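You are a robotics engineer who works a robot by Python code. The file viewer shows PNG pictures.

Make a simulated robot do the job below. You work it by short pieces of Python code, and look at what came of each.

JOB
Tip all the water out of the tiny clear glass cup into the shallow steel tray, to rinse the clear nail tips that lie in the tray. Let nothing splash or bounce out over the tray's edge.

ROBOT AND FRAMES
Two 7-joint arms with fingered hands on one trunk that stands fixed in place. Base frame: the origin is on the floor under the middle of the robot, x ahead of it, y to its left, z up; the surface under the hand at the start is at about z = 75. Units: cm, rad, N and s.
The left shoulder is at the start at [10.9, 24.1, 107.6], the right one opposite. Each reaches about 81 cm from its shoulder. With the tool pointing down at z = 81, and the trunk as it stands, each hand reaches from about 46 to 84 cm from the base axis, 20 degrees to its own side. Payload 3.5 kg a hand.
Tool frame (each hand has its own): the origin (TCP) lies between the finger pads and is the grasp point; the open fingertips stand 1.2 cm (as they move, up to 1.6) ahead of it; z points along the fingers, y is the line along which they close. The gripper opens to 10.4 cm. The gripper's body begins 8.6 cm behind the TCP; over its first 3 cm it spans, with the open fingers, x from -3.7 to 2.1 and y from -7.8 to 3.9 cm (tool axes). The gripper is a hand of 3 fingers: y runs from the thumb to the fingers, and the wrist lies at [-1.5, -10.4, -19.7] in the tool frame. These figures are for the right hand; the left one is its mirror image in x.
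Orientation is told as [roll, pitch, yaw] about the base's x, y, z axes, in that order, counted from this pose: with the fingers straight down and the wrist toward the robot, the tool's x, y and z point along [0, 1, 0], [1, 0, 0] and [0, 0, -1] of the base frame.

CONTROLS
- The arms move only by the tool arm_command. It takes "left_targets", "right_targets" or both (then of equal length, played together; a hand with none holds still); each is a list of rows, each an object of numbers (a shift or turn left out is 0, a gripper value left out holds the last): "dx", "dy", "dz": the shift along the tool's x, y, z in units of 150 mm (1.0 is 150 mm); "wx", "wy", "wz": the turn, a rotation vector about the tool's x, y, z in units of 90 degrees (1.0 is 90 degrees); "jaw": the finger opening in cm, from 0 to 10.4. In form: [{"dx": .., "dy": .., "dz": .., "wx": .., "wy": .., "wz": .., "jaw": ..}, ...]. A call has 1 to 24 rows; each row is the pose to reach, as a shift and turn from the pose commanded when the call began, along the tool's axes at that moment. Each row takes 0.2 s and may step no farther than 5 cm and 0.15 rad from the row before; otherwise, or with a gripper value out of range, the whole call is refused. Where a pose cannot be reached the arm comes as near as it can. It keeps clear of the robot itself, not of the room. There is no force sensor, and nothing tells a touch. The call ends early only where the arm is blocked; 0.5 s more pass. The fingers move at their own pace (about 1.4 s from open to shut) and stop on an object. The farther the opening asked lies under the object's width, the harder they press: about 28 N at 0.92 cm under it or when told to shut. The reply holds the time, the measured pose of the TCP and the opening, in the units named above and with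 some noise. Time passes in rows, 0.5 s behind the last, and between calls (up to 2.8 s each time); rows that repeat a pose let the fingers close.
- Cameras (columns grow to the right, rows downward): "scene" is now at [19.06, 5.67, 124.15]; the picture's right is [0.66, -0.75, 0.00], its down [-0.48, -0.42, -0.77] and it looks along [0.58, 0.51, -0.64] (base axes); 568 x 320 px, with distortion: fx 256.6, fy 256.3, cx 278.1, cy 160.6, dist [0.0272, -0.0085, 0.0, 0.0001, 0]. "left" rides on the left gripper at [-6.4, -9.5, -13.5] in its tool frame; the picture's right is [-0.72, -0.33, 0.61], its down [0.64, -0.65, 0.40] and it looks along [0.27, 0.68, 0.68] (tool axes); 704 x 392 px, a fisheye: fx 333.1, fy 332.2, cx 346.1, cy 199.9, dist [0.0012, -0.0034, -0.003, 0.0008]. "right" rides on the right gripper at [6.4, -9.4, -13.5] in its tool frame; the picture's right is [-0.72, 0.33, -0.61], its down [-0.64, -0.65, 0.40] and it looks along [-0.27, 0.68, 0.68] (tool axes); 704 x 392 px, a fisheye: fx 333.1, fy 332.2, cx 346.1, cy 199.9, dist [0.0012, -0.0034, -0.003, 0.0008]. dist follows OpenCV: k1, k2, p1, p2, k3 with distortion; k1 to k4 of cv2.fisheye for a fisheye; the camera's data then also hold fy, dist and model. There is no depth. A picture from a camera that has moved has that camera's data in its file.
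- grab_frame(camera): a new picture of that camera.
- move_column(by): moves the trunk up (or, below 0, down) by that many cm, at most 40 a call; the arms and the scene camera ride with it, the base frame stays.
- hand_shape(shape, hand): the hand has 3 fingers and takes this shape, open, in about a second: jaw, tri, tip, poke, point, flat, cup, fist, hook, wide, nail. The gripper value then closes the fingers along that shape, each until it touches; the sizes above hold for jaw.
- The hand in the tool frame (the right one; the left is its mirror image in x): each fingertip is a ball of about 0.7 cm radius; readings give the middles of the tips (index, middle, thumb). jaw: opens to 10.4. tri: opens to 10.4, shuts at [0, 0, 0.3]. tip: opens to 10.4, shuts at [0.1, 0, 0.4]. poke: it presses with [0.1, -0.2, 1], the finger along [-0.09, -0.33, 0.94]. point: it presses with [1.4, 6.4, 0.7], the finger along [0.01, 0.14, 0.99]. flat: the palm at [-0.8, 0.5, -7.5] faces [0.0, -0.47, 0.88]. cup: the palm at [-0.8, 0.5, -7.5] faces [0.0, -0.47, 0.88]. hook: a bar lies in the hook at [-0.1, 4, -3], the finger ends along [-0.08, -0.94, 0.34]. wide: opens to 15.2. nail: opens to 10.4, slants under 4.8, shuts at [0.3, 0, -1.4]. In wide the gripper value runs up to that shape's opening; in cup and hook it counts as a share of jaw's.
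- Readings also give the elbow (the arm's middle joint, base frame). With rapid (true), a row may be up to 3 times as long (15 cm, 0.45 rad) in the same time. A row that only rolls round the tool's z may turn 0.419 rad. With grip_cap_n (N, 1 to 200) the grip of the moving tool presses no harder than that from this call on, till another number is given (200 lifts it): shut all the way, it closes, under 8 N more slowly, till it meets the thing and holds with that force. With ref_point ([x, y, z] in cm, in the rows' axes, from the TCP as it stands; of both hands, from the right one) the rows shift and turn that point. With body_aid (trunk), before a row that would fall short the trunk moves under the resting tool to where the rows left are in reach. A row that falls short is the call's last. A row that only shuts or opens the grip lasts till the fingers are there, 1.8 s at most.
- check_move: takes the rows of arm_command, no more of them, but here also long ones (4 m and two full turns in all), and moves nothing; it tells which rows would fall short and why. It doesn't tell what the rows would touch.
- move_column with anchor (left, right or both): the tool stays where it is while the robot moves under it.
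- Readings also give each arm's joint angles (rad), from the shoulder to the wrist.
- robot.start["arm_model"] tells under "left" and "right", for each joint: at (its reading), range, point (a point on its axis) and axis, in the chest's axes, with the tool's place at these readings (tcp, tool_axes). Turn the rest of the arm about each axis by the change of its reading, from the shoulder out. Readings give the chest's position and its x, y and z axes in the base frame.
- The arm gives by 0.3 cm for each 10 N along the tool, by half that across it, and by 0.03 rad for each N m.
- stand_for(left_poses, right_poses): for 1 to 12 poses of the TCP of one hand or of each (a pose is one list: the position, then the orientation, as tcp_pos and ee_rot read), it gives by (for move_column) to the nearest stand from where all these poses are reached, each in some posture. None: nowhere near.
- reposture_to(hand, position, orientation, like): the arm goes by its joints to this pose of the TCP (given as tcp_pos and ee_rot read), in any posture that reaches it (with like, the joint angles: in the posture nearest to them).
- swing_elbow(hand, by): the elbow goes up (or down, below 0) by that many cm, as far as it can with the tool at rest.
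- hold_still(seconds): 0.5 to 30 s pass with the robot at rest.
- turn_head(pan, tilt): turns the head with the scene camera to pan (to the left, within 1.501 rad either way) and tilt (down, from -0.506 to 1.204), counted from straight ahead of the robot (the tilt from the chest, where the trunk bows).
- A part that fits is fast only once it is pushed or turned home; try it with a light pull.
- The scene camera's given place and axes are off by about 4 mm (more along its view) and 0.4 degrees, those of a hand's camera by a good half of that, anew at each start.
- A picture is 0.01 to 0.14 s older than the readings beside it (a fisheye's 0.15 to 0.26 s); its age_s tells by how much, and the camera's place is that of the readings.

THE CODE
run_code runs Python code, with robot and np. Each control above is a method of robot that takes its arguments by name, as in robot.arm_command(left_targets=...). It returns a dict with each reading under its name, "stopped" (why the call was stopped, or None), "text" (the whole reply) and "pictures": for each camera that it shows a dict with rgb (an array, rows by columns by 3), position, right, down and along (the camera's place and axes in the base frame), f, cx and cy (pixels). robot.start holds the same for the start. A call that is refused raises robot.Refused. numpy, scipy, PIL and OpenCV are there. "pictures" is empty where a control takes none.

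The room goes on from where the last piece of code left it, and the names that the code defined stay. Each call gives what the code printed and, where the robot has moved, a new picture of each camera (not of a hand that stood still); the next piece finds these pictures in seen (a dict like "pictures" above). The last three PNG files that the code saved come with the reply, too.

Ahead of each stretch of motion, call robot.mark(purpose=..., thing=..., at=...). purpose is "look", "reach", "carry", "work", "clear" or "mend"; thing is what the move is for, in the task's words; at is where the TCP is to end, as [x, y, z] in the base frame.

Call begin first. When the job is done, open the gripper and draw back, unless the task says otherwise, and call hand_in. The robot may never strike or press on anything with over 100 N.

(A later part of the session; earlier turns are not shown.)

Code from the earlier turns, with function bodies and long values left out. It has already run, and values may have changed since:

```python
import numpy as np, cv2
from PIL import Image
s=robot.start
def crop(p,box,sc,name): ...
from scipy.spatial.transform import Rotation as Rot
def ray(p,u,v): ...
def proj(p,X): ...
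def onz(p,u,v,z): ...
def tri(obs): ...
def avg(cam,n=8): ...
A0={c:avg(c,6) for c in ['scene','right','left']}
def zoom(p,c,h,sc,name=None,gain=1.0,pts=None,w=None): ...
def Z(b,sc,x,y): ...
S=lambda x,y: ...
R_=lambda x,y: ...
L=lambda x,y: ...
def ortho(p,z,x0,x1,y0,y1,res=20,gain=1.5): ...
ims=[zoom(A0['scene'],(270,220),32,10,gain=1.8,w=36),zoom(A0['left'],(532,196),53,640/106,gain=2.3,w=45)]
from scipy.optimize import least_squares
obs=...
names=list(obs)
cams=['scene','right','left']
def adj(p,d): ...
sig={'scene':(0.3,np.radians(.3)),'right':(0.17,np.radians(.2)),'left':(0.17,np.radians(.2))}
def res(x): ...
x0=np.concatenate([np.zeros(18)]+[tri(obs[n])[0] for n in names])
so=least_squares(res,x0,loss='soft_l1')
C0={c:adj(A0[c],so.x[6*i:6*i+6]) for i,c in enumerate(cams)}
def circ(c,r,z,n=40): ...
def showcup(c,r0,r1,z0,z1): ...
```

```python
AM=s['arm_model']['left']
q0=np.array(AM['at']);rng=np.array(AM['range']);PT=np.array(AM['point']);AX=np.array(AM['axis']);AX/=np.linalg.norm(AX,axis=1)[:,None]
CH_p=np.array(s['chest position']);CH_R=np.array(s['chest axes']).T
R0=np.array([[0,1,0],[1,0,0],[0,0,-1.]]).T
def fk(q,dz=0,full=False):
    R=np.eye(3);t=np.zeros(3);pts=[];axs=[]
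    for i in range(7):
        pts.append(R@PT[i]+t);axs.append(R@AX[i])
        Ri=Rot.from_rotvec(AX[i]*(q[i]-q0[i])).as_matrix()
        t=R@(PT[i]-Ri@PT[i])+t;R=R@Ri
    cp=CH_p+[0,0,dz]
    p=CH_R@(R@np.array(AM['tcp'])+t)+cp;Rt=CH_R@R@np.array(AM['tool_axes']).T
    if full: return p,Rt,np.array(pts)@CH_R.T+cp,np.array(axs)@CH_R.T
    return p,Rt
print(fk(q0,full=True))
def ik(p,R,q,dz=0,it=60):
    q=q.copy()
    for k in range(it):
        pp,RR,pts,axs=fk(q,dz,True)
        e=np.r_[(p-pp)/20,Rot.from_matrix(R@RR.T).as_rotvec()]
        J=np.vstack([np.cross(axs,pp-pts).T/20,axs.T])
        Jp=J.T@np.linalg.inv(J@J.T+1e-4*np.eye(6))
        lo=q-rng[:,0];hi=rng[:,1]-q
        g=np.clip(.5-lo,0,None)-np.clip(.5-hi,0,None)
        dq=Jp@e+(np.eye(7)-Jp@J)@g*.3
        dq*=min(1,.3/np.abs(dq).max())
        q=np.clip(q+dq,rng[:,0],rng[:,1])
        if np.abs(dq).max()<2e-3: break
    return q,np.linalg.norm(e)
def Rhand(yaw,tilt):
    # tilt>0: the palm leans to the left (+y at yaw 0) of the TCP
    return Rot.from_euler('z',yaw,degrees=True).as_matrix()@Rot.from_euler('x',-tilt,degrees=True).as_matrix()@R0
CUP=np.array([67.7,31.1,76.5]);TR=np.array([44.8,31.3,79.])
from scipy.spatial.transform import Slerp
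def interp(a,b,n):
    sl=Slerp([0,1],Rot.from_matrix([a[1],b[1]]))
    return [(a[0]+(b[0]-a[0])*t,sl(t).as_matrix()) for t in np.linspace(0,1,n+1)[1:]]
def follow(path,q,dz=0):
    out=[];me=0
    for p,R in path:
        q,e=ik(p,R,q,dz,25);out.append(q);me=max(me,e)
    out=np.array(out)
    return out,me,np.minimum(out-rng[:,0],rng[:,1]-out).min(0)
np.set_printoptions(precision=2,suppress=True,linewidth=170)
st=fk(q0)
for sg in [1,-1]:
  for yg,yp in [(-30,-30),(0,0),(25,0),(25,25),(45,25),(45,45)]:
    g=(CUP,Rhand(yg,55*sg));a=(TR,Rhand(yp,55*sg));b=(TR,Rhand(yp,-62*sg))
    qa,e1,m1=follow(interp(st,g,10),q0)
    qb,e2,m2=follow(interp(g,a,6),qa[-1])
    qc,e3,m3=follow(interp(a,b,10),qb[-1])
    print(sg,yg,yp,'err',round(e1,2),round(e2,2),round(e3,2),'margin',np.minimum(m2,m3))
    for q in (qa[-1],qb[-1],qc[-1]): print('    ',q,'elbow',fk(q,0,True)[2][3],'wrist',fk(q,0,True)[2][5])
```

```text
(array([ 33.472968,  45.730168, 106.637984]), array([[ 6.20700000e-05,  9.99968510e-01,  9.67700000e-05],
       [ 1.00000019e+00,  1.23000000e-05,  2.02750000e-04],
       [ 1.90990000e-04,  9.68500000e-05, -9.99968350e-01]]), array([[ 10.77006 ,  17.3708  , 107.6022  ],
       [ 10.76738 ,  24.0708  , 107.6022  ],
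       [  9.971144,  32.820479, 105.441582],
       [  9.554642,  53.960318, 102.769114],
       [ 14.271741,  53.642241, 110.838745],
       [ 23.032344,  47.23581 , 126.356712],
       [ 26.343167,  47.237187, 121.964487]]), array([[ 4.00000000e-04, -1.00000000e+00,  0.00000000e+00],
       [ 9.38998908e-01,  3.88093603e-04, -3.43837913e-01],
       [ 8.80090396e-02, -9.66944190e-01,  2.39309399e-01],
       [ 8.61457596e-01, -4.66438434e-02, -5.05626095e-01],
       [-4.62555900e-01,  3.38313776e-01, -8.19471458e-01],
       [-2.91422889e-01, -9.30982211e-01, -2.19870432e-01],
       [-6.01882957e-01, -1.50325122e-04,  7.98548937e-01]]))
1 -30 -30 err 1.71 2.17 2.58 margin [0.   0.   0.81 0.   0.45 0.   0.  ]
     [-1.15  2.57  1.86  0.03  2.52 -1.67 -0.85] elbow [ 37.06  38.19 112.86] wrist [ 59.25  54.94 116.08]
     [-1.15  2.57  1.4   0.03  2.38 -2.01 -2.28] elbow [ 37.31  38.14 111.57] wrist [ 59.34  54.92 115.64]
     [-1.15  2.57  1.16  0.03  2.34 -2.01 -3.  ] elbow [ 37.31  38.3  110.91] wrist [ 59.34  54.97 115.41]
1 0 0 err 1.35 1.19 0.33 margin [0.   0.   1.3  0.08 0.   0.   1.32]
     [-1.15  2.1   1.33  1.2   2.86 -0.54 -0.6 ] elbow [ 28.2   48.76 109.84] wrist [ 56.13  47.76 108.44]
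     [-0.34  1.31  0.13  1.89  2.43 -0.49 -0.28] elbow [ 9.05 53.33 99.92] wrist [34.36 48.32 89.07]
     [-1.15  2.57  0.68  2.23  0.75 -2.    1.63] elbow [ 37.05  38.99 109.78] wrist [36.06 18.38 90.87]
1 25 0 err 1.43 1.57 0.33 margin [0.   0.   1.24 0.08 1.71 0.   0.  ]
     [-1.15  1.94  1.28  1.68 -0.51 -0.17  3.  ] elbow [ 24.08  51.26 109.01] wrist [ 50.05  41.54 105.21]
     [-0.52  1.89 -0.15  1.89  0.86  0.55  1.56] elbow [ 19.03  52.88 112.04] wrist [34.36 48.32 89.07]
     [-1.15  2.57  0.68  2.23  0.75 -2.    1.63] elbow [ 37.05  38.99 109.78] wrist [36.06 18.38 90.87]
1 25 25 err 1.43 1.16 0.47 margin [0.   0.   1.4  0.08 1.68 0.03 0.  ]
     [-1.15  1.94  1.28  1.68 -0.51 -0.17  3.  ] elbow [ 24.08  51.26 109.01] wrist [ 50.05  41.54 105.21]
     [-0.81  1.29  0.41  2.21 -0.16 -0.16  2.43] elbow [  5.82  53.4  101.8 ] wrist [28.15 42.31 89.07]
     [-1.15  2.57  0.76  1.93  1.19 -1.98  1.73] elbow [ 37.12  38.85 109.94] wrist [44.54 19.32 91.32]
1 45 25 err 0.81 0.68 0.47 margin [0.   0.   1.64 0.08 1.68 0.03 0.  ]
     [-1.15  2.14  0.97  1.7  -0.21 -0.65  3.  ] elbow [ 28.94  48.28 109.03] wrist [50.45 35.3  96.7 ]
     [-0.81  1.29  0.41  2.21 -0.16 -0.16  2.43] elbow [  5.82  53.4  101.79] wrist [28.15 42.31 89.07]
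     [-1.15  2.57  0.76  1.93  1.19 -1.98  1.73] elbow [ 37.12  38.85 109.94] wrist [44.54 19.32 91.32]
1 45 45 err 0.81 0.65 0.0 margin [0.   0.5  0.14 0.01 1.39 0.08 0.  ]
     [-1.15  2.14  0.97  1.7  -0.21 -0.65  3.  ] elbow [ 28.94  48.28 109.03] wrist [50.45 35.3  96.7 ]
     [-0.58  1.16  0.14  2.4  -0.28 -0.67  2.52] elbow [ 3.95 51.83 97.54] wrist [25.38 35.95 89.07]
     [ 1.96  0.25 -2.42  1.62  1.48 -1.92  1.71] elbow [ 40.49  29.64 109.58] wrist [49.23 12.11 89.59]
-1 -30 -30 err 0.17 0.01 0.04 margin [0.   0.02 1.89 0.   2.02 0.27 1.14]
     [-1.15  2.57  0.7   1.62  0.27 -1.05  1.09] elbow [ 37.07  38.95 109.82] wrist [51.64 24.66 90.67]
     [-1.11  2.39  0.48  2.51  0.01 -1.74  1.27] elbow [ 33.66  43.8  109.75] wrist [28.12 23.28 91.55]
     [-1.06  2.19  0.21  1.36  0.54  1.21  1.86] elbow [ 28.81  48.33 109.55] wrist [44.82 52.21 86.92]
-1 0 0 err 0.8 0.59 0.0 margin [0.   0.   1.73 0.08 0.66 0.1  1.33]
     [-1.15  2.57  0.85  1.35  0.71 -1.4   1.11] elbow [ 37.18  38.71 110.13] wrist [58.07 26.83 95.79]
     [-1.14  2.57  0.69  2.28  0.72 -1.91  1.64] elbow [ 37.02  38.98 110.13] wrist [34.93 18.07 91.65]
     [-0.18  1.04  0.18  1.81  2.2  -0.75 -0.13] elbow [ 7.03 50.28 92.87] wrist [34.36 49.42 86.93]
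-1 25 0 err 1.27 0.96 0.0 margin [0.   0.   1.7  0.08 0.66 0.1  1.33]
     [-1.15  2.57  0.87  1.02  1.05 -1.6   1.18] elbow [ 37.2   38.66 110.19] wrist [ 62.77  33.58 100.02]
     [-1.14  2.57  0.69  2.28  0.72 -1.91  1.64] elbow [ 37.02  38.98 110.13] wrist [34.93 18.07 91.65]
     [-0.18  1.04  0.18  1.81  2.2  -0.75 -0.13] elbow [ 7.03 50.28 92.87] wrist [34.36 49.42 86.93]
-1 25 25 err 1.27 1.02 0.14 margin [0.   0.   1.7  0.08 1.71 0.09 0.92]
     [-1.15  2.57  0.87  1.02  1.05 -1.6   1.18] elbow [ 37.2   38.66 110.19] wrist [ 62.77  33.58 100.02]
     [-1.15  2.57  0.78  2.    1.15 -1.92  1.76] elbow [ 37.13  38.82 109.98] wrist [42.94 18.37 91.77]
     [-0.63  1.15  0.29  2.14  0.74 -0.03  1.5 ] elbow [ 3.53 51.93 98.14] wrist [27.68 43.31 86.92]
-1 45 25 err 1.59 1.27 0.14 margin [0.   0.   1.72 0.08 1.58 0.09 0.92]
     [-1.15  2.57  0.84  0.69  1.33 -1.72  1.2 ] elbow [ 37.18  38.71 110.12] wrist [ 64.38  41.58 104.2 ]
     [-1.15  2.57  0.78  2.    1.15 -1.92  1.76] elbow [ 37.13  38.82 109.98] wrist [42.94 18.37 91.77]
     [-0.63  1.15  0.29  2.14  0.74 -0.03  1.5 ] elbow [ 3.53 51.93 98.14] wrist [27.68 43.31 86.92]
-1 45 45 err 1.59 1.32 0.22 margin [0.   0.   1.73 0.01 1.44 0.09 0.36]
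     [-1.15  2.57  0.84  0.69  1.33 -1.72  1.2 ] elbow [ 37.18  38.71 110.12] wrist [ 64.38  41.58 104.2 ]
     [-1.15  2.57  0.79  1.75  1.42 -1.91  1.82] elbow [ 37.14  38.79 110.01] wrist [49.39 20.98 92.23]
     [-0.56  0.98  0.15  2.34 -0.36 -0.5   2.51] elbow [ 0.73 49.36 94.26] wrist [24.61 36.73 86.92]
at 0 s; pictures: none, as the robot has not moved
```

```python
def ik(p,R,q,dz=0,it=60):
    q=q.copy()
    for k in range(it):
        pp,RR,pts,axs=fk(q,dz,True)
        e=np.r_[(p-pp)/20,Rot.from_matrix(R@RR.T).as_rotvec()]
        J=np.vstack([np.cross(axs,pp-pts).T/20,axs.T])
        Jp=J.T@np.linalg.inv(J@J.T+1e-4*np.eye(6))
        lo=q-rng[:,0];hi=rng[:,1]-q
        g=np.clip(.5-lo,0,None)-np.clip(.5-hi,0,None)
        g[1]+=0.5*(0.7-q[1])
        dq=Jp@e+(np.eye(7)-Jp@J)@g*.5
        dq*=min(1,.3/np.abs(dq).max())
        q=np.clip(q+dq,rng[:,0],rng[:,1])
        if np.abs(dq).max()<2e-3: break
    return q,np.linalg.norm(e)
def Rof(rpy): return Rot.from_euler('xyz',rpy).as_matrix()@R0
def rpy(R): return Rot.from_matrix(R@R0.T).as_euler('xyz')
def rows_from(cur,path,jaws=None):
    p0,Rc=cur;out=[]
    for i,(p,R) in enumerate(path):
        d=Rc.T@(p-p0)/15;w=Rot.from_matrix(Rc.T@R).as_rotvec()/(np.pi/2)
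        r=dict(dx=d[0],dy=d[1],dz=d[2],wx=w[0],wy=w[1],wz=w[2]);r={k:float(v) for k,v in r.items()}
        if jaws is not None and jaws[i] is not None: r['jaw']=float(jaws[i])
        out.append(r)
    return out
cur=(np.array(s['left_tcp_pos']),Rof(s['left_ee_rot']))
for sg,yg,yp in [(1,0,0),(1,25,25),(1,35,35),(1,45,45),(-1,-30,-30),(-1,0,0),(-1,0,25)]:
    g=(CUP,Rhand(yg,55*sg));a=(TR,Rhand(yp,55*sg));b=(TR,Rhand(yp,-62*sg))
    qa,e1,m1=follow(interp(st,g,10),q0)
    qb,e2,m2=follow(interp(g,a,6),qa[-1])
    qc,e3,m3=follow(interp(a,b,10),qb[-1])
    print(sg,yg,yp,'err',round(e1,2),round(e2,2),round(e3,2),'margin',np.minimum(m2,m3))
    for q in (qa[-1],qb[-1],qc[4],qc[-1]): print('    ',q,'elbow',fk(q,0,True)[2][3],'wrist',fk(q,0,True)[2][5])
    r=robot.check_move(left_targets=rows_from(cur,interp(cur,g,5)+interp(g,a,4)+interp(a,b,8)))
    print(r['text'])
```

```text
1 0 0 err 0.0 0.0 0.0 margin [1.11 0.65 2.03 0.08 1.16 0.06 2.41]
     [ 1.04  0.56 -0.28  0.71  1.67 -1.1  -0.24] elbow [31.04 39.52 91.21] wrist [57.26 48.12 86.57]
     [-0.04  0.71  0.38  1.89  1.67 -1.1   0.14] elbow [ 6.85 44.54 85.6 ] wrist [34.36 48.32 89.07]
     [ 0.24  0.78 -0.03  2.41  0.53 -1.6   0.53] elbow [13.47 45.23 86.08] wrist [34.36 31.6  98.77]
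     [ 0.28  0.25 -0.54  2.21 -0.96 -1.74 -0.19] elbow [14.08 30.08 78.09] wrist [34.36 14.6  89.59]
left hand would fall short: row 5, 6, 7, 8, 9, 17 (row 5: joint 1, 5 at its end (1 is at the shoulder); short by 9.9 cm and 0.209 rad; another posture of the arm reaches the last pose; with body_aid the robot looks for a place from which the rows are in reach)
left fingertips at the last pose, as now bent (base frame): [[50.6, 31.2, 78.3], [50.7, 32.1, 79.8], [38.9, 31.4, 78.9]]
1 25 25 err 0.0 0.0 0.0 margin [0.81 0.72 0.19 0.08 1.7  0.03 1.19]
     [ 0.66  0.66 -0.25  1.35  1.2  -0.65  0.6 ] elbow [23.06 41.9  86.41] wrist [51.05 42.11 86.57]
     [-0.35  0.69  0.4   2.21  1.16 -0.65  0.75] elbow [ 0.27 44.17 87.51] wrist [28.15 42.31 89.07]
     [ 0.51  0.93 -0.44  2.41  0.39 -1.82  1.17] elbow [18.17 47.5  89.87] wrist [35.21 27.16 98.77]
     [ 1.94  0.32 -2.37  1.9   1.16 -1.98  1.69] elbow [ 40.05  31.7  109.08] wrist [42.4  11.75 89.59]
left hand would fall short: row 5, 6, 7, 8, 9, 16, 17 (row 5: joint 1 at its end (1 is at the shoulder); short by 8.0 cm and 0.175 rad; another posture of the arm reaches the last pose; with body_aid the robot looks for a place from which the rows are in reach)
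left fingertips at the last pose, as now bent (base frame): [[50.1, 33.7, 78.3], [49.8, 34.5, 79.8], [39.4, 28.9, 78.9]]
1 35 35 err 0.0 0.0 0.0 margin [0.74 0.7  0.2  0.04 1.56 0.04 1.05]
     [ 0.59  0.65 -0.27  1.5   0.78 -0.59  1.08] elbow [21.56 41.83 85.55] wrist [49.39 39.05 86.57]
     [-0.41  0.69  0.35  2.31  0.71 -0.58  1.22] elbow [-1.06 44.09 88.17] wrist [26.49 39.25 89.07]
     [ 0.72  0.99 -0.69  2.38  0.43 -1.91  1.45] elbow [20.94 48.23 92.4 ] wrist [36.08 25.56 98.77]
     [ 1.94  0.3  -2.37  1.76  1.3  -1.97  1.7 ] elbow [ 40.23  31.01 109.  ] wrist [45.83 11.63 89.59]
every row is in reach
left fingertips at the last pose, as now bent (base frame): [[49.6, 34.6, 78.3], [49.2, 35.3, 79.8], [39.9, 28.0, 78.9]]
1 45 45 err 0.0 0.0 0.0 margin [0.72 0.69 0.21 0.01 1.44 0.03 0.89]
     [ 0.56  0.64 -0.31  1.6   0.36 -0.65  1.55] elbow [20.92 41.36 84.88] wrist [48.28 35.75 86.57]
     [-0.43  0.69  0.25  2.4   0.24 -0.66  1.68] elbow [-1.49 43.71 88.05] wrist [25.38 35.95 89.07]
     [ 1.06  1.04 -1.07  2.34  0.57 -1.95  1.79] elbow [24.26 48.85 96.55] wrist [37.2  24.14 98.77]
     [ 1.93  0.29 -2.36  1.62  1.43 -1.98  1.7 ] elbow [ 40.33  30.63 108.6 ] wrist [49.23 12.11 89.59]
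every row is in reach
left fingertips at the last pose, as now bent (base frame): [[48.9, 35.3, 78.3], [48.4, 36.0, 79.8], [40.5, 27.2, 78.9]]
-1 -30 -30 err 0.52 0.41 0.48 margin [0.   0.13 1.65 0.   0.   0.27 1.92]
     [-1.15  2.49  0.92  1.65  0.22 -1.1   0.92] elbow [ 36.14  40.45 110.11] wrist [52.65 23.08 95.66]
     [-1.15  2.23  0.67  2.51 -0.07 -1.74  1.07] elbow [ 30.64  46.92 108.68] wrist [29.67 23.32 93.68]
     [-0.71  1.66  0.59  2.2   1.27 -0.6   0.29] elbow [ 15.55  53.99 108.04] wrist [37.11 38.87 98.59]
     [-1.15  1.91  0.92  1.36  2.86 -1.1  -0.91] elbow [ 23.08  51.76 107.91] wrist [48.25 52.8  95.72]
left hand would fall short: row 5, 10, 11, 12 (row 5: joint 1, 2 at its end (1 is at the shoulder); short by 1.5 cm and 0.035 rad; another posture of the arm reaches the last pose; with body_aid the robot looks for a place from which the rows are in reach)
left fingertips at the last pose, as now bent (base frame): [[49.6, 27.9, 79.4], [50.0, 28.4, 77.8], [39.6, 34.0, 78.9]]
-1 0 0 err 0.84 0.66 0.09 margin [0.   0.   1.57 0.08 1.08 0.   1.5 ]
     [-1.15  2.57  1.01  1.37  0.6  -1.47  1.02] elbow [ 37.27  38.47 110.52] wrist [58.69 24.07 99.7 ]
     [-1.15  2.55  0.84  2.28  0.61 -2.01  1.49] elbow [ 36.97  39.09 110.07] wrist [35.72 16.02 94.28]
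     [-0.77  1.72  0.6   2.37  0.67 -0.88  1.31] elbow [ 17.23  53.65 108.79] wrist [34.36 34.01 98.59]
     [-0.03  0.68  0.38  1.81  1.78 -1.12  0.08] elbow [ 7.03 43.76 84.88] wrist [34.36 49.42 86.93]
left hand would fall short: row 5, 6, 7, 8, 9 (row 5: joint 1, 2 at its end (1 is at the shoulder); short by 7.3 cm and 0.157 rad; another posture of the arm reaches the last pose; with body_aid the robot looks for a place from which the rows are in reach)
left fingertips at the last pose, as now bent (base frame): [[50.6, 30.7, 79.4], [50.7, 31.4, 77.8], [38.9, 31.1, 78.9]]
-1 0 25 err 0.84 0.71 0.06 margin [0.   0.   1.57 0.08 1.46 0.   1.08]
     [-1.15  2.57  1.01  1.37  0.6  -1.47  1.02] elbow [ 37.27  38.47 110.52] wrist [58.69 24.07 99.7 ]
     [-1.15  2.57  0.88  1.99  1.06 -2.    1.7 ] elbow [ 37.2   38.65 110.21] wrist [43.73 16.65 94.19]
     [-0.9   1.91  0.7   2.43  0.6  -1.24  1.92] elbow [ 22.51  51.86 110.42] wrist [34.19 29.35 98.59]
     [-0.37  0.69  0.39  2.14  1.4  -0.54  0.58] elbow [-0.29 44.04 87.67] wrist [27.68 43.31 86.92]
left hand would fall short: row 5, 6, 7, 8, 9, 10 (row 5: joint 1, 2 at its end (1 is at the shoulder); short by 7.3 cm and 0.157 rad; another posture of the arm reaches the last pose; with body_aid the robot looks for a place from which the rows are in reach)
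left fingertips at the last pose, as now bent (base frame): [[50.3, 33.2, 79.4], [50.1, 33.9, 77.8], [39.6, 28.6, 78.9]]
at 0 s; pictures: scene
```

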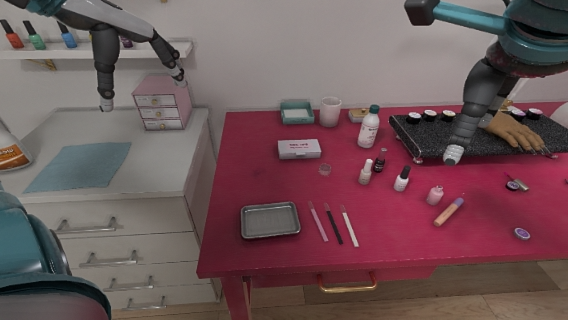

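```python
import time
def rodr(a,t):
    K=np.array([[0,-a[2],a[1]],[a[2],0,-a[0]],[-a[1],a[0],0]]);return np.eye(3)+np.sin(t)*K+(1-np.cos(t))*K@K
TA=np.array(AM['tool_axes']).T;TC=np.array(AM['tcp'])
def fk(q,dz=0,full=False):
    R=np.eye(3);t=np.zeros(3);pts=[];axs=[]
    for i in range(7):
        pts.append(R@PT[i]+t);axs.append(R@AX[i])
        Ri=rodr(AX[i],q[i]-q0[i]);t=R@(PT[i]-Ri@PT[i])+t;R=R@Ri
    cp=CH_p+[0,0,dz]
    p=CH_R@(R@TC+t)+cp;Rt=CH_R@R@TA
    if full: return p,Rt,np.array(pts)@CH_R.T+cp,np.array(axs)@CH_R.T
    return p,Rt
def ik(p,R,q,dz=0,it=60,m=0.7):
    q=q.copy()
    for k in range(it):
        pp,RR,pts,axs=fk(q,dz,True)
        e=np.r_[(p-pp)/20,Rot.from_matrix(R@RR.T).as_rotvec()]
        J=np.vstack([np.cross(axs,pp-pts).T/20,axs.T])
        Jp=J.T@np.linalg.inv(J@J.T+1e-4*np.eye(6))
        lo=q-rng[:,0];hi=rng[:,1]-q
        g=np.clip(m-lo,0,None)-np.clip(m-hi,0,None)
        dq=Jp@e+(np.eye(7)-Jp@J)@g*.5
        dq*=min(1,.3/np.abs(dq).max())
        q=np.clip(q+dq,rng[:,0],rng[:,1])
        if np.abs(dq).max()<2e-3: break
    return q,np.linalg.norm(e)
qs=np.array([0.59,0.65,-0.27,1.5,0.78,-0.59,1.08])
for dz in [0,8,14]:
  for yg,yp,ye in [(25,10,10),(35,25,25),(35,35,35),(45,45,45),(35,10,45)]:
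    g=(CUP,Rhand(yg,55));a=(TR,Rhand(yp,55));b=(TR,Rhand(ye,-62))
    qg,e1=ik(*g,qs,dz)
    qb,e2,m2=follow(interp(g,a,6),qg,dz)
    qc,e3,m3=follow(interp(a,b,12),qb[-1],dz)
    print(dz,yg,yp,ye,'err',round(e1,2),round(e2,2),round(e3,2),'margin',np.minimum(m2,m3),'maxstep',np.abs(np.diff(qc,axis=0)).max().round(2))
    for q in (qg,qc[5],qc[-1]): print('    ',q,'elbow',fk(q,dz,True)[2][3])
```

```text
0 25 10 10 err 0.0 0.0 0.0 margin [0.69 0.7  0.07 0.09 0.92 0.08 1.29] maxstep 0.66
     [ 0.71  0.76 -0.44  1.35  1.29 -0.53  0.67] elbow [23.2  44.06 88.53]
     [ 0.7   1.25 -0.73  2.42  0.57 -1.44  1.2 ] elbow [17.59 52.11 98.37]
     [ 2.01  0.29 -2.49  2.1   1.   -1.91  1.71] elbow [ 40.06  31.16 110.76]
0 35 25 25 err 0.0 0.0 0.0 margin [0.66 0.67 0.12 0.08 1.63 0.11 1.2 ] maxstep 0.72
     [ 0.59  0.65 -0.27  1.5   0.78 -0.59  1.08] elbow [21.56 41.81 85.54]
     [ 1.13  1.22 -1.19  2.41  0.57 -1.62  1.56] elbow [ 21.4   51.46 100.2 ]
     [ 2.    0.26 -2.45  1.9   1.23 -1.9   1.72] elbow [ 40.3   30.19 110.54]
0 35 35 35 err 0.0 0.0 0.0 margin [0.71 0.66 0.14 0.05 1.51 0.09 1.07] maxstep 0.66
     [ 0.59  0.65 -0.27  1.5   0.78 -0.59  1.08] elbow [21.56 41.81 85.54]
     [ 1.52  1.17 -1.61  2.38  0.65 -1.68  1.84] elbow [ 24.57  50.69 103.21]
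     [ 1.98  0.26 -2.42  1.76  1.35 -1.92  1.71] elbow [ 40.39  30.   109.99]
0 45 45 45 err 0.0 0.0 0.0 margin [0.76 0.66 0.16 0.01 1.4  0.07 0.87] maxstep 0.67
     [ 0.53  0.51 -0.15  1.6   0.4  -0.71  1.33] elbow [20.68 38.4  82.81]
     [ 1.87  1.06 -1.99  2.34  0.8  -1.68  2.13] elbow [ 27.83  49.11 107.23]
     [ 1.95  0.26 -2.4   1.62  1.46 -1.94  1.71] elbow [ 40.45  29.91 109.32]
0 35 10 45 err 0.0 0.0 0.64 margin [0.   0.   1.87 0.18 0.92 0.13 1.12] maxstep 0.42
     [ 0.59  0.65 -0.27  1.5   0.78 -0.59  1.08] elbow [21.56 41.81 85.54]
     [-0.71  2.15  0.54  2.3   0.97 -1.14  1.88] elbow [ 26.76  48.46 115.81]
     [-1.15  2.57  0.67  1.68  1.55 -1.88  1.78] elbow [ 37.04  39.01 109.76]
8 25 10 10 err 0.0 0.0 0.9 margin [0.93 0.67 0.35 0.09 0.   0.2  0.03] maxstep 1.89
     [ 0.73  0.66 -0.52  1.07  1.66 -0.4   0.2 ] elbow [24.31 41.46 94.8 ]
     [ 1.49  1.27 -1.87  2.43  2.86  1.29 -1.53] elbow [ 21.3   52.11 111.02]
     [ 0.34  0.27 -0.65  1.88  2.2   1.81 -2.97] elbow [15.74 30.44 86.4 ]
8 35 25 25 err 0.0 0.0 0.0 margin [0.79 0.7  0.22 0.23 1.86 0.05 1.23] maxstep 0.63
     [ 0.61  0.61 -0.4   1.24  0.95 -0.34  0.88] elbow [22.13 40.45 92.78]
     [ 0.44  0.96 -0.64  2.27  0.23 -1.57  1.29] elbow [16.42 47.88 97.73]
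     [ 1.69  0.3  -2.35  1.69  1.   -1.95  1.68] elbow [ 39.69  30.96 109.76]
8 35 35 35 err 0.0 0.0 0.0 margin [0.78 0.67 0.23 0.21 1.72 0.06 1.09] maxstep 0.89
     [ 0.61  0.61 -0.4   1.24  0.95 -0.34  0.88] elbow [22.13 40.45 92.78]
     [ 0.45  0.86 -0.62  2.24  0.16 -1.73  1.37] elbow [17.12 45.9  95.57]
     [ 1.69  0.27 -2.33  1.55  1.15 -1.94  1.68] elbow [ 39.87  30.14 109.72]
8 45 45 45 err 0.0 0.0 0.0 margin [0.79 0.16 2.4  0.19 1.45 0.18 1.65] maxstep 0.32
     [ 0.51  0.44 -0.18  1.35  0.41 -0.46  1.23] elbow [20.47 36.32 89.64]
     [ 0.22  0.12 -0.07  2.21 -0.41 -1.75  0.7 ] elbow [12.76 27.42 85.55]
     [ 0.53 -0.24 -0.1   1.41 -1.41 -1.83  0.25] elbow [21.62 16.54 88.33]
8 35 10 45 err 0.0 0.0 1.43 margin [0.93 0.24 0.   0.   0.   0.   0.13] maxstep 1.88
     [ 0.61  0.61 -0.4   1.24  0.95 -0.34  0.88] elbow [22.13 40.45 92.78]
     [ 1.2   1.24 -1.38  2.51  2.86  1.66 -1.42] elbow [ 21.23  51.68 108.79]
     [ 0.55 -0.16 -0.21  1.41  1.83  1.91 -2.87] elbow [22.08 18.7  88.01]
14 25 10 10 err 0.0 0.0 0.65 margin [1.05 0.64 0.39 0.31 0.   0.32 0.21] maxstep 1.55
     [ 0.77  0.47 -0.37  0.72  1.91 -0.49 -0.33] elbow [26.61 36.86 99.16]
     [ 1.31  1.17 -1.86  2.2   2.86  1.16 -1.45] elbow [ 22.84  50.74 113.79]
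     [ 0.31  0.24 -0.65  1.68  2.18  1.69 -2.8 ] elbow [14.9  29.47 92.07]
14 35 25 25 err 0.0 0.0 0.66 margin [1.29 0.48 0.56 0.31 0.   0.21 0.25] maxstep 0.99
     [ 0.95  0.72 -1.27  0.95  1.39  0.14  0.99] elbow [ 27.19  41.87 103.39]
     [ 0.6   1.03 -1.01  2.2   2.86  1.45 -1.61] elbow [ 18.22  48.74 105.67]
     [ 0.41  0.08 -0.53  1.48  2.11  1.8  -2.75] elbow [17.93 25.1  92.18]
14 35 35 35 err 0.0 0.0 0.66 margin [1.25 0.38 0.63 0.3  0.   0.16 0.3 ] maxstep 1.29
     [ 0.95  0.72 -1.27  0.95  1.39  0.14  0.99] elbow [ 27.19  41.87 103.39]
     [ 0.1   0.15 -0.05  2.09  2.84  1.46 -2.49] elbow [ 9.17 28.53 91.67]
     [ 0.48 -0.03 -0.4   1.34  2.04  1.84 -2.7 ] elbow [20.12 22.19 92.84]
14 45 45 45 err 0.0 0.0 0.0 margin [0.84 0.2  2.4  0.37 1.55 0.21 1.78] maxstep 0.25
     [ 0.56  0.4  -0.27  1.09  0.51 -0.23  1.13] elbow [21.83 35.25 95.71]
     [ 0.15  0.2  -0.14  2.06 -0.37 -1.58  0.88] elbow [10.66 29.63 91.82]
     [ 0.55 -0.2  -0.13  1.18 -1.31 -1.8   0.48] elbow [22.23 17.78 94.27]
14 35 10 45 err 0.0 0.0 1.16 margin [1.18 0.28 0.07 0.21 0.   0.11 0.29] maxstep 1.32
     [ 0.95  0.72 -1.27  0.95  1.39  0.14  0.99] elbow [ 27.19  41.87 103.39]
     [ 1.02  1.13 -1.37  2.3   2.86  1.49 -1.45] elbow [ 21.9   50.12 110.85]
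     [ 0.57 -0.12 -0.25  1.18  1.96  1.87 -2.64] elbow [22.68 19.73 94.08]
at 0 s; pictures: none, as the robot has not moved
```

```python
def swivel(pts):
    sh,el,wr=pts[1],pts[3],pts[5];n=(wr-sh)/np.linalg.norm(wr-sh)
    u=np.array([0,0,-1.]);u=u-n*(u@n);u/=np.linalg.norm(u);v=np.cross(n,u)
    return np.arctan2((el-sh)@v,(el-sh)@u)
def ik7(p,R,q,sw,dz):
    def f(q):
        pp,RR,pts,axs=fk(q,dz,True)
        return np.r_[(p-pp)/20,Rot.from_matrix(R@RR.T).as_rotvec(),sw-swivel(pts)],pp,pts,axs
    for k in range(40):
        e,pp,pts,axs=f(q)
        if np.abs(e).max()<2e-3: break
        J=np.vstack([np.cross(axs,pp-pts).T/20,axs.T,np.zeros(7)])
        for i in range(4):
            d=q.copy();d[i]+=1e-4;J[6,i]=(swivel(fk(d,dz,True)[2])-swivel(pts))/1e-4
        dq=np.linalg.solve(J.T@J+1e-5*np.eye(7),J.T@e);dq*=min(1,.3/np.abs(dq).max());q=q+dq
    return q,np.abs(e).max()
print('start swivel',np.degrees(swivel(fk(q0,0,True)[2])),np.degrees(swivel(fk(qs,0,True)[2])))
def marg(q): 
    m=np.minimum(q-rng[:,0],rng[:,1]-q);return m.min(),m.argmin()+1
for dz in [0,10]:
  print('dz',dz)
  for nm,P,yaw,tl in [('cup',CUP,-35,-40),('cup',CUP,-20,-40)]+[('tray',TR,y,t) for y in (-20,0,20,40) for t in (-40,-10,20,50,72)]:
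    out=[];q=np.array([0.3,0.4,-0.2,1.8,0.2,-1.2,0.5])
    for sw in (0,20,40,60,80):
        q,e=ik7(P,Rhand(yaw,tl),q,np.radians(sw),dz)
        out.append('%5.2f/J%d'%marg(q) if e<.01 else '   --   ')
        if sw==40:q40=q
    print(nm,'%4d %4d'%(yaw,tl),' '.join(out),q40)
```

```text
start swivel 38.43930156936025 45.871615613063746
dz 0
cup  -35  -40  0.44/J2  0.68/J2  0.91/J6  0.91/J4  0.91/J4 [ 0.81  0.51 -0.46  1.6   0.22 -1.1  -0.37]
cup  -20  -40  0.40/J2  0.63/J2  0.75/J6  0.77/J6  0.83/J6 [ 0.89  0.44 -0.56  1.54  0.   -1.26 -0.07]
tray  -20  -40  0.01/J4  0.01/J4  0.01/J4  0.01/J4  0.01/J4 [ 0.22  0.63 -0.33  2.5  -0.13 -1.63 -0.03]
tray  -20  -10  0.12/J6  0.12/J4  0.12/J4  0.12/J4  0.12/J4 [ 0.21  0.65  0.1   2.39  0.62 -1.58  0.02]
tray  -20   20 -0.02/J6  0.23/J6  0.43/J4  0.43/J4  0.43/J4 [ 0.22  0.68  0.29  2.08  1.2  -1.5  -0.  ]
tray  -20   50 -0.03/J6  0.23/J6  0.50/J6  0.76/J6  0.70/J5 [ 0.27  0.67  0.31  1.68  1.65 -1.51 -0.08]
tray  -20   72 -0.03/J6  0.20/J6  0.42/J6  0.63/J6  0.36/J5 [ 0.33  0.64  0.25  1.37  1.92 -1.58 -0.13]
tray    0  -40  0.14/J4  0.14/J4  0.04/J6 -0.02/J6  0.01/J6 [ 0.47  0.58 -0.57  2.38 -0.3  -1.97  0.24]
tray    0  -10  0.09/J4  0.09/J4  0.09/J4  0.09/J4  0.09/J4 [ 0.29  0.65 -0.07  2.43  0.35 -1.73  0.4 ]
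tray    0   20  0.11/J6  0.26/J4  0.26/J4  0.26/J4  0.26/J4 [ 0.1   0.63  0.32  2.26  0.94 -1.43  0.36]
tray    0   50  0.16/J6  0.44/J6  0.56/J4  0.56/J4  0.56/J4 [ 0.04  0.58  0.46  1.95  1.47 -1.27  0.18]
tray    0   72  0.20/J6  0.47/J6  0.74/J6  0.76/J5  0.40/J5 [ 0.05  0.53  0.44  1.69  1.83 -1.27  0.04]
tray   20  -40  0.16/J6 -0.07/J6 -0.23/J6 -0.28/J6 -0.20/J6 [ 0.65  0.5  -0.68  2.19 -0.36 -2.23  0.44]
tray   20  -10  0.11/J4  0.05/J6  0.06/J6  0.11/J4  0.11/J4 [ 0.42  0.63 -0.26  2.4   0.14 -1.95  0.73]
tray   20   20  0.11/J4  0.11/J4  0.11/J4  0.11/J4  0.11/J4 [ 0.06  0.61  0.25  2.4   0.61 -1.46  0.77]
tray   20   50  0.31/J4  0.31/J4  0.31/J4  0.31/J4  0.31/J4 [-0.14  0.46  0.5   2.2   1.15 -1.06  0.53]
tray   20   72  0.35/J2  0.54/J4  0.54/J4  0.54/J4  0.54/J4 [-0.16  0.37  0.52  1.97  1.63 -0.94  0.23]
tray   40  -40 -0.02/J6 -0.26/J6 -0.42/J6 -0.44/J6 -0.32/J6 [ 0.78  0.43 -0.71  1.98 -0.34 -2.43  0.65]
tray   40  -10  0.02/J6 -0.13/J6 -0.17/J6 -0.11/J6  0.05/J6 [ 0.57  0.59 -0.42  2.31  0.03 -2.18  1.02]
tray   40   20  0.03/J4  0.03/J4  0.03/J4  0.03/J4  0.03/J4 [ 0.1   0.62  0.06  2.48  0.28 -1.62  1.19]
tray   40   50  0.12/J4  0.12/J4  0.11/J4  0.12/J4  0.12/J4 [-0.26  0.39  0.39  2.4   0.62 -0.93  1.04]
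tray   40   72  0.16/J2  0.31/J4  0.31/J4  0.31/J4  0.31/J4 [-0.32  0.25  0.45  2.2   1.21 -0.57  0.58]
dz 10
cup  -35  -40  0.43/J2  0.64/J2  0.84/J2  1.00/J2  1.10/J2 [ 0.73  0.44 -0.51  1.36  0.1  -0.81 -0.32]
cup  -20  -40  0.40/J2  0.60/J2  0.78/J2  0.92/J2  1.00/J2 [ 0.8   0.38 -0.61  1.29 -0.14 -0.98  0.05]
tray  -20  -40  0.27/J4  0.27/J4  0.27/J4  0.27/J4  0.27/J4 [ 0.05  0.59 -0.39  2.25 -0.32 -1.28  0.1 ]
tray  -20  -10  0.31/J4  0.31/J4  0.31/J4  0.31/J4  0.31/J4 [ 0.03  0.55  0.02  2.2   0.45 -1.25 -0.1 ]
tray  -20   20  0.24/J6  0.45/J6  0.62/J4  0.62/J4  0.62/J4 [ 0.12  0.56  0.22  1.89  1.1  -1.31 -0.24]
tray  -20   50  0.12/J6  0.34/J6  0.57/J6  0.80/J6  0.70/J5 [ 0.27  0.58  0.22  1.42  1.58 -1.44 -0.38]
tray  -20   72  0.07/J6  0.24/J6  0.40/J6  0.55/J6  0.38/J5 [ 0.44  0.57  0.13  0.96  1.85 -1.61 -0.48]
tray    0  -40  0.37/J4  0.37/J4  0.34/J6  0.24/J6  0.20/J6 [ 0.3   0.58 -0.64  2.14 -0.42 -1.67  0.42]
tray    0  -10  0.28/J4  0.28/J4  0.28/J4  0.28/J4  0.28/J4 [ 0.09  0.57 -0.13  2.23  0.15 -1.38  0.37]
tray    0   20  0.38/J2  0.46/J4  0.45/J4  0.45/J4  0.45/J4 [-0.01  0.51  0.23  2.06  0.83 -1.17  0.16]
tray    0   50  0.33/J6  0.58/J6  0.82/J4  0.82/J4  0.82/J4 [ 0.03  0.48  0.36  1.69  1.47 -1.16 -0.13]
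tray    0   72  0.29/J6  0.51/J6  0.73/J6  0.70/J5  0.33/J5 [ 0.13  0.47  0.34  1.34  1.85 -1.28 -0.3 ]
tray   20  -40  0.40/J6  0.19/J6  0.04/J6 -0.03/J6 -0.01/J6 [ 0.5   0.5  -0.75  1.98 -0.4  -1.97  0.65]
tray   20  -10  0.31/J4  0.30/J4  0.31/J4  0.31/J4  0.31/J4 [ 0.21  0.59 -0.32  2.21 -0.03 -1.6   0.78]
tray   20   20  0.33/J4  0.32/J4  0.32/J4  0.33/J4  0.33/J4 [-0.08  0.49  0.15  2.19  0.46 -1.13  0.65]
tray   20   50  0.30/J2  0.52/J2  0.59/J4  0.59/J4  0.59/J4 [-0.15  0.36  0.39  1.93  1.21 -0.88  0.2 ]
tray   20   72  0.33/J2  0.51/J2  0.72/J2  0.74/J5  0.22/J5 [-0.1   0.32  0.42  1.63  1.79 -0.92 -0.18]
tray   40  -40  0.17/J6 -0.04/J6 -0.17/J6 -0.20/J6 -0.12/J6 [ 0.65  0.42 -0.77  1.77 -0.31 -2.18  0.88]
tray   40  -10  0.35/J6  0.22/J6  0.15/J6  0.15/J6  0.23/J6 [ 0.36  0.57 -0.47  2.13 -0.11 -1.86  1.12]
tray   40   20  0.25/J4  0.25/J4  0.25/J4  0.25/J4  0.25/J4 [-0.07  0.53 -0.03  2.26  0.09 -1.25  1.18]
tray   40   50  0.18/J2  0.41/J4  0.41/J4  0.41/J4  0.41/J4 [-0.28  0.3   0.27  2.1   0.64 -0.62  0.81]
tray   40   72  0.16/J2  0.36/J2  0.60/J2  0.67/J4 -1.18/J5 [-0.27  0.2   0.35  1.85  1.68 -0.47 -0.05]
at 0 s; pictures: none, as the robot has not moved
```

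```python
robot.mark(purpose="reach",thing="tiny clear glass cup",at=[67.7,31.1,76.5])
r=robot.move_column(by=12,anchor='left')
print(r['text'])
def state(r):
    global cur,CH_p,CH_R,qn,last
    last=r;cur=(np.array(r['left_tcp_pos']),Rof(r['left_ee_rot']));qn=np.array(r['left_joint angles'])
    if 'chest position' in r: CH_p=np.array(r['chest position']);CH_R=np.array(r['chest axes']).T
state(r)
g=(CUP,Rhand(-25,-40));pre=(CUP-6*g[1][:,2],g[1]);up=(CUP+[0,0,4],g[1])
a=(TR,Rhand(0,-40));b=(TR,Rhand(25,72))
print(robot.check_move(left_targets=rows_from(cur,interp(cur,pre,7)+[g,up]+interp(up,a,4)+interp(a,b,10)))['text'])
print(np.degrees(swivel(fk(qn,0,True)[2])))
```

```text
clock: 2.5
left_tcp_pos: [33.55, 45.73, 106.61]
left_ee_rot: [0.0, -0.001, 0.0]
left_grip_width: 10.36
left_shape: jaw
left_fingertips: [[-0.59, 5.82, 0.31], [1.13, 5.87, 0.51], [-0.01, -5.91, 0.25]]
left_joint angles: [-0.291, 1.061, 1.079, 2.295, 1.363, -1.691, 0.26]
left_elbow: [2.8, 51.63, 107.65]
right_tcp_pos: [54.93, 5.7, 117.7]
right_ee_rot: [0.0, 0.001, 0.0]
right_grip_width: 10.36
right_shape: jaw
right_fingertips: [[0.66, 5.8, 0.32], [-1.08, 5.89, 0.36], [0.04, -5.94, 0.19]]
right_joint angles: [2.155, 0.003, -1.578, 1.253, -1.752, 1.503, -1.887]
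right_elbow: [33.7, -21.41, 132.44]
trunk travel left (down, up): [-29.5, 45.9]
chest position: [4.86, 0.05, 119.83]
chest axes: [[0.991, 0.0, -0.1337], [0.0, 1.0, 0.0], [0.1337, 0.0, 0.991]]
head pan, tilt: [0.716, 0.689]
every row is in reach
left fingertips at the last pose, as now bent (base frame): [[50.3, 33.3, 79.5], [50.2, 33.7, 77.8], [39.6, 28.6, 79.0]]
49.463771633994085
at 3 s; pictures: scene, right
```

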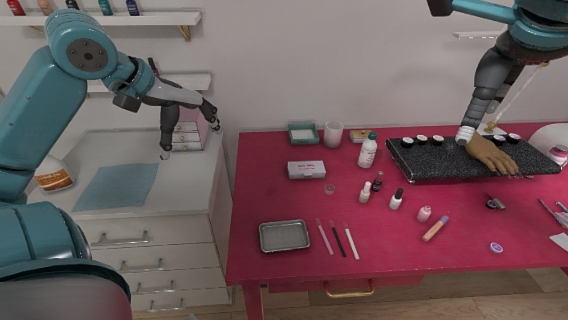

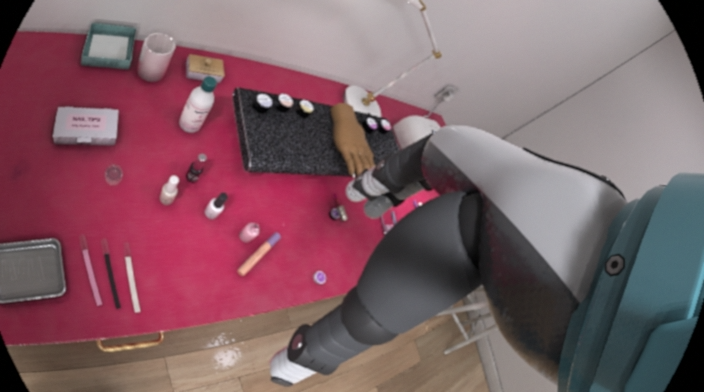

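```python
A1={c:avg(c,5) for c in ['scene','right']}
for nm,P,yaw,tl in [('cup',CUP,-25,-40)]+[('tray',TR,y,t) for y in (0,15,30) for t in (-40,-10,20,72)]:
    out=[];q=np.array([0.3,0.4,-0.2,1.8,0.2,-1.2,0.5])
    for sw in (20,40,60,80):
        q,e=ik7(P,Rhand(yaw,tl),q,np.radians(sw),0)
        out.append('%5.2f/J%d'%marg(q) if e<.01 else '   --   ')
    print(nm,'%4d %4d'%(yaw,tl),' '.join(out))
def ease(n): 
    t=np.linspace(0,1,n+1)[1:];return 0.35*t+0.65*t*t*(3-2*t)
def seg(a,b,n,ctrl=None):
    sl=Slerp([0,1],Rot.from_matrix([a[1],b[1]]));out=[]
    for t in ease(n).clip(0,1):
        p=a[0]+(b[0]-a[0])*t if ctrl is None else (1-t)**2*a[0]+2*t*(1-t)*np.array(ctrl)+t*t*b[0]
        out.append((p,sl(t).as_matrix()))
    return out
cmd=cur
def go(path,jaws=None,**kw):
    global cmd
    r=robot.arm_command(left_targets=rows_from(cmd,path,jaws),**kw)
    cmd=path[-1];state(r)
    print('stopped',r['stopped'],'t',r['clock'],'tcp',r['left_tcp_pos'],'err',cur[0]-cmd[0],np.degrees(Rot.from_matrix(cur[1]@cmd[1].T).as_rotvec()),'grip',r['left_grip_width'],'\n tips',r['left_fingertips'],'q',r['left_joint angles'],'elbow',r['left_elbow'],'chest',r['chest position'])
    if 'short' in r['text']: print(r['text'])
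    return r
cmd=(np.array([33.55,45.75,106.63]),R0.copy())
m1=(np.array([60.,34.,89.]),Rhand(-17,-24))
robot.mark(purpose="reach",thing="tiny clear glass cup",at=[67.7,31.1,76.5])
r=go(seg(cmd,m1,11),list(np.linspace(10,6.5,11)))
A2={'left':avg('left',6)}
uv=proj(A2['left'],[67.7,31.1,76.3])[0];print(uv)
zoom(A2['left'],uv,32,14,'a.png',gain=1.8,pts=np.vstack([circ((67.7,31.1),1.55,75),circ((67.7,31.1),1.55,77.5)]))
```

```text
cup  -25  -40  0.57/J2  0.71/J2  0.82/J2  0.88/J2
tray    0  -40  0.55/J4  0.43/J6  0.34/J6  0.32/J6
tray    0  -10  0.46/J4  0.46/J4  0.46/J4  0.46/J4
tray    0   20  0.63/J4  0.63/J4  0.63/J4  0.63/J4
tray    0   72  0.58/J6  0.76/J6  0.63/J5  0.24/J5
tray   15  -40  0.35/J6  0.21/J6  0.14/J6  0.15/J6
tray   15  -10  0.47/J4  0.47/J4  0.47/J4  0.47/J4
tray   15   20  0.52/J4  0.52/J4  0.52/J4  0.52/J4
tray   15   72  0.62/J2  0.82/J2  0.63/J5  0.14/J5
tray   30  -40  0.17/J6  0.04/J6 -0.00/J6  0.04/J6
tray   30  -10  0.41/J6  0.36/J6  0.37/J6  0.43/J6
tray   30   20  0.45/J4  0.45/J4  0.45/J4  0.45/J4
tray   30   72  0.51/J2  0.73/J2  0.58/J5 -0.34/J5
stopped None t 5.2 tcp [60.02, 33.87, 88.94] err [ 0.02 -0.13 -0.06] [-0.22  0.25  0.27] grip 6.46 
 tips [[-0.54, 3.95, 0.36], [1.11, 4.01, 0.32], [-0.03, -4.01, 0.34]] q [-1.1, 2.433, 0.618, 1.646, 0.744, -0.644, 1.124] elbow [30.2, 42.43, 125.57] chest [4.62, -0.05, 119.96]
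[444.51 190.07]
at 5 s; pictures: scene, left, a.png
```

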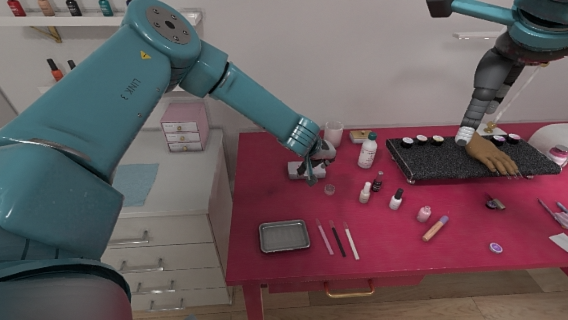

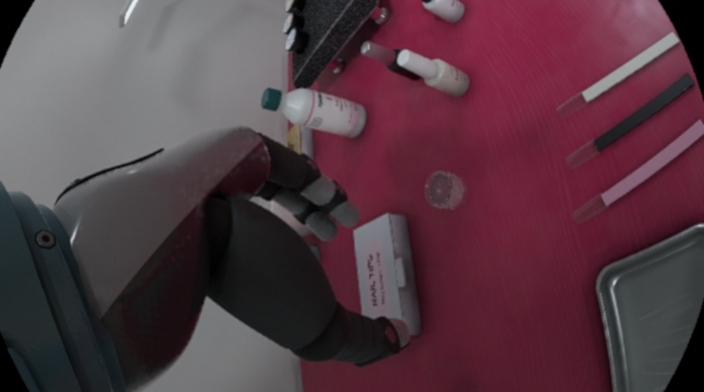

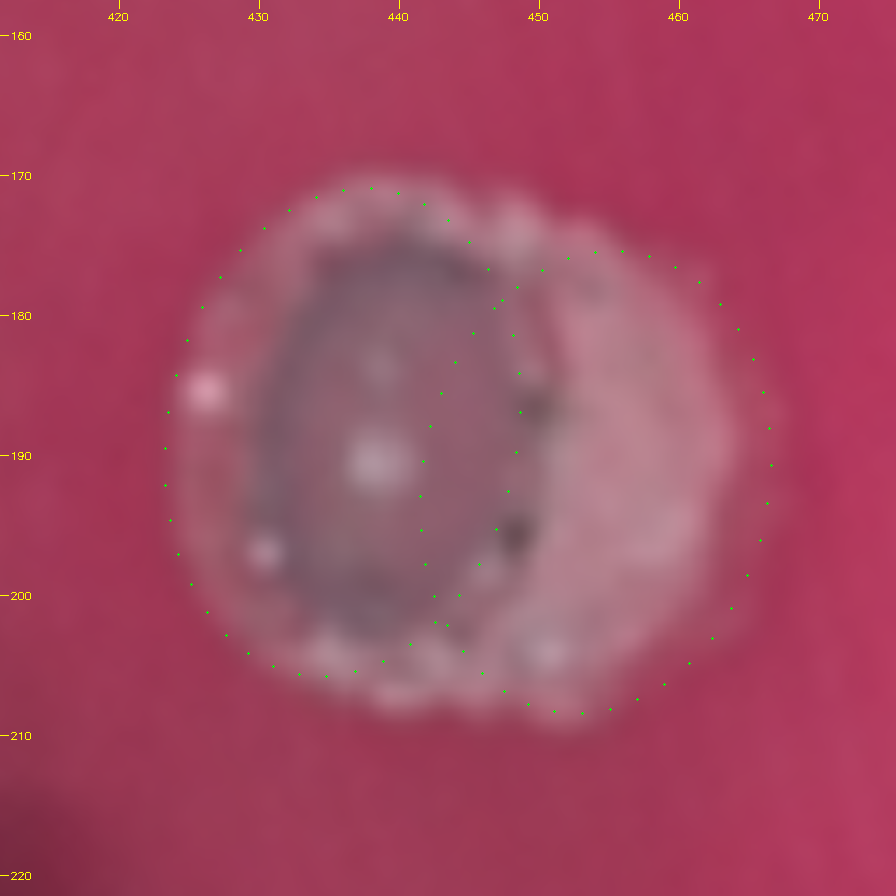

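```python
print('swivel now',np.degrees(swivel(fk(qn,0,True)[2])),fk(qn)[0])
sws=(60,70,80,90,100,110,120,135)
print(sws)
for nm,P,yaw,tl in [('cup',CUP,-15,-40),('cup',CUP,-25,-40),('cup',CUP,-35,-40),('cup',CUP,-45,-40)]+[('tray',TR,y,t) for y in (-15,0,15,30) for t in (-40,-10,20,50,72)]:
    out=[];q=qn.copy()
    for sw in sws[::-1]:
        q,e=ik7(P,Rhand(yaw,tl),q,np.radians(sw),0)
        out.append('%5.2f/J%d'%marg(q) if e<.01 else '   --   ')
        if sw==100:qq=q
    print(nm,'%4d %4d'%(yaw,tl),' '.join(out[::-1]),qq)
for yg,yp,ye in [(-25,0,25),(-35,0,25),(-15,0,0),(-25,10,35),(-25,0,10)]:
    g=(CUP,Rhand(yg,-40));up=(CUP+[0,0,4],g[1]);a=(TR,Rhand(yp,-40));b=(TR,Rhand(ye,75))
    print(yg,yp,ye,robot.check_move(left_targets=rows_from(cmd,interp(cmd,up,3)+[g,up]+interp(up,a,5)+interp(a,b,14)))['text'].split('\n')[0])
```

```text
swivel now 131.24893579229854 [59.91 33.81 88.92]
(60, 70, 80, 90, 100, 110, 120, 135)
cup  -15  -40 -1.01/J1 -0.94/J1 -0.87/J1 -0.79/J1 -0.72/J1 -0.65/J1 -0.58/J1 -0.50/J1 [-1.87  2.76  1.37  0.86  0.35 -0.81  0.78]
cup  -25  -40 -1.06/J1 -0.99/J1 -0.90/J1 -0.82/J1 -0.73/J1 -0.65/J1 -0.57/J1 -0.47/J1 [-1.88  2.67  1.39  0.96  0.28 -0.69  0.7 ]
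cup  -35  -40 -1.10/J1 -1.03/J1 -0.94/J1 -0.84/J1 -0.75/J1 -0.65/J1 -0.57/J1 -0.46/J1 [-1.9   2.59  1.41  1.02  0.25 -0.53  0.59]
cup  -45  -40 -1.13/J1 -1.05/J1 -0.96/J1 -0.86/J1 -0.76/J1 -0.67/J1 -0.58/J1 -0.47/J1 [-1.91  2.54  1.44  1.02  0.3  -0.35  0.4 ]
tray  -15  -40 -1.64/J1 -1.47/J1 -1.26/J1 -1.02/J1 -0.79/J1 -0.59/J1 -0.43/J1 -0.26/J1 [-1.94  2.24  1.23  2.05  0.01 -1.46  1.12]
tray  -15  -10 -1.84/J1 -1.73/J1 -1.56/J1 -1.29/J1 -0.93/J1 -0.57/J1 -0.30/J1 -0.08/J1 [-2.08  1.95  1.56  2.03  0.34 -0.84  1.03]
tray  -15   20 -1.87/J1 -1.82/J1 -1.73/J1 -1.56/J1 -1.25/J1 -0.83/J1 -0.46/J1 -0.76/J7 [-2.4   1.89  1.97  1.74 -1.68  0.41  3.31]
tray  -15   50 -1.72/J1 -1.68/J1 -1.61/J1 -1.50/J1 -1.33/J1 -1.13/J1 -0.90/J1 -0.65/J5 [-2.49  2.05  2.06  1.25  2.64 -0.78 -0.77]
tray  -15   72 -1.47/J1 -1.44/J1 -1.39/J1 -1.34/J1 -1.27/J1 -1.19/J1 -1.10/J1 -0.98/J1 [-2.42  2.31  1.99  0.67  2.92 -1.3  -0.86]
tray    0  -40 -1.46/J1 -1.29/J1 -1.10/J1 -0.90/J1 -0.71/J1 -0.54/J1 -0.41/J1 -0.26/J1 [-1.86  2.37  1.19  1.95  0.22 -1.65  1.31]
tray    0  -10 -1.75/J1 -1.62/J1 -1.42/J1 -1.15/J1 -0.82/J1 -0.53/J1 -0.30/J1 -0.10/J1 [-1.98  2.03  1.44  2.04  0.3  -1.07  1.34]
tray    0   20 -1.97/J1 -1.93/J1 -1.84/J1 -1.67/J1 -1.34/J1 -0.87/J1 -0.44/J1 -0.11/J1 [-2.5   1.87  2.02  1.87  0.75 -0.43  1.03]
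tray    0   50 -1.95/J1 -1.94/J1 -1.89/J1 -1.79/J1 -1.62/J1 -1.36/J1 -1.02/J1 -0.58/J1 [-2.78  1.98  2.3   1.49 -0.49  0.45  2.46]
tray    0   72 -1.81/J1 -1.79/J1 -1.74/J1 -1.67/J1 -1.56/J1 -1.42/J1 -1.26/J1 -1.00/J1 [-2.71  2.16  2.23  1.09 -0.09  0.9   2.24]
tray   15  -40 -1.33/J1 -1.17/J1 -1.00/J1 -0.83/J1 -0.67/J1 -0.52/J1 -0.40/J1 -0.26/J1 [-1.82  2.48  1.19  1.82  0.44 -1.76  1.47]
tray   15  -10 -1.63/J1 -1.48/J1 -1.27/J1 -1.01/J1 -0.73/J1 -0.49/J1 -0.30/J1 -0.12/J1 [-1.89  2.12  1.34  2.03  0.36 -1.28  1.6 ]
tray   15   20 -2.01/J1 -1.96/J1 -1.86/J1 -1.67/J1 -1.31/J1 -0.83/J1 -0.43/J1 -0.12/J1 [-2.47  1.87  1.94  1.98  0.32 -0.63  1.64]
tray   15   50 -3.42/J7 -3.43/J7 -3.40/J7 -3.26/J7 -2.60/J7 -1.59/J1 -1.16/J1 -1.02/J7 [-3.02  1.96  2.48  1.69 -3.54 -0.1   5.6 ]
tray   15   72 -2.84/J7 -2.72/J7 -2.56/J7 -2.36/J7 -2.15/J7 -1.96/J7 -1.81/J7 -1.65/J7 [-2.99  2.11  2.43  1.36 -2.95 -0.59  5.15]
tray   30  -40 -1.23/J1 -1.09/J1 -0.94/J1 -0.79/J1 -0.65/J1 -0.52/J1 -0.40/J1 -0.27/J2 [-1.8   2.57  1.22  1.66  0.64 -1.83  1.6 ]
tray   30  -10 -1.50/J1 -1.34/J1 -1.14/J1 -0.91/J1 -0.67/J1 -0.46/J1 -0.30/J1 -0.13/J1 [-1.82  2.21  1.29  1.98  0.47 -1.45  1.83]
tray   30   20 -1.99/J1 -1.91/J1 -1.77/J1 -1.53/J1 -1.16/J1 -0.74/J1 -0.41/J1 -0.15/J1 [-2.32  1.91  1.74  2.05  0.16 -0.9   2.02]
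tray   30   50 -2.24/J1 -2.23/J1 -2.19/J1 -2.12/J1 -1.96/J1 -1.66/J1 -1.19/J1 -0.59/J1 [-3.11  1.96  2.48  1.86 -0.6  -0.28  2.75]
tray   30   72 -2.83/J7 -2.54/J7 -2.17/J1 -2.12/J1 -2.01/J1 -1.84/J1 -1.59/J1 -1.22/J7 [-3.16  2.12  2.51  1.57 -2.22 -0.42  4.47]
-25 0 25 left hand would fall short: row 1, 2, 3, 4, 5, 6, 7, 8, 9, 10, 11, 12, 13, 14, 17, 18, 19, 20, 21, 22, 23, 24 (row 1: joint 1, 2 at its end (1 is at the shoulder); short by 1.0 cm and 0.017 rad; another posture of the arm reaches the last pose; with body_aid the robot looks for a place from which the rows are in reach)
-35 0 25 left hand would fall short: row 1, 2, 3, 4, 5, 6, 7, 8, 9, 10, 11, 12, 13, 14, 17, 18, 19, 20, 21, 22, 23, 24 (row 1: joint 1, 2 at its end (1 is at the shoulder); short by 0.7 cm and 0.017 rad; another posture of the arm reaches the last pose; with body_aid the robot looks for a place from which the rows are in reach)
-15 0 0 left hand would fall short: row 1, 2, 3, 4, 5, 6, 7, 8, 9, 10, 11, 12, 13, 18, 19, 20, 21, 22, 23, 24 (row 1: joint 1, 2 at its end (1 is at the shoulder); short by 1.3 cm and 0.035 rad; another posture of the arm reaches the last pose; with body_aid the robot looks for a place from which the rows are in reach)
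-25 10 35 left hand would fall short: row 1, 2, 3, 4, 5, 6, 7, 8, 9, 10, 11, 12, 13, 14, 15, 16, 17, 18, 19, 20, 21, 22, 23, 24 (row 1: joint 1, 2 at its end (1 is at the shoulder); short by 1.0 cm and 0.017 rad; another posture of the arm reaches the last pose; with body_aid the robot looks for a place from which the rows are in reach)
-25 0 10 left hand would fall short: row 1, 2, 3, 4, 5, 6, 7, 8, 9, 10, 11, 12, 13, 18, 19, 20, 21, 22, 23, 24 (row 1: joint 1, 2 at its end (1 is at the shoulder); short by 1.0 cm and 0.017 rad; another posture of the arm reaches the last pose; with body_aid the robot looks for a place from which the rows are in reach)
at 5 s; pictures: scene
```

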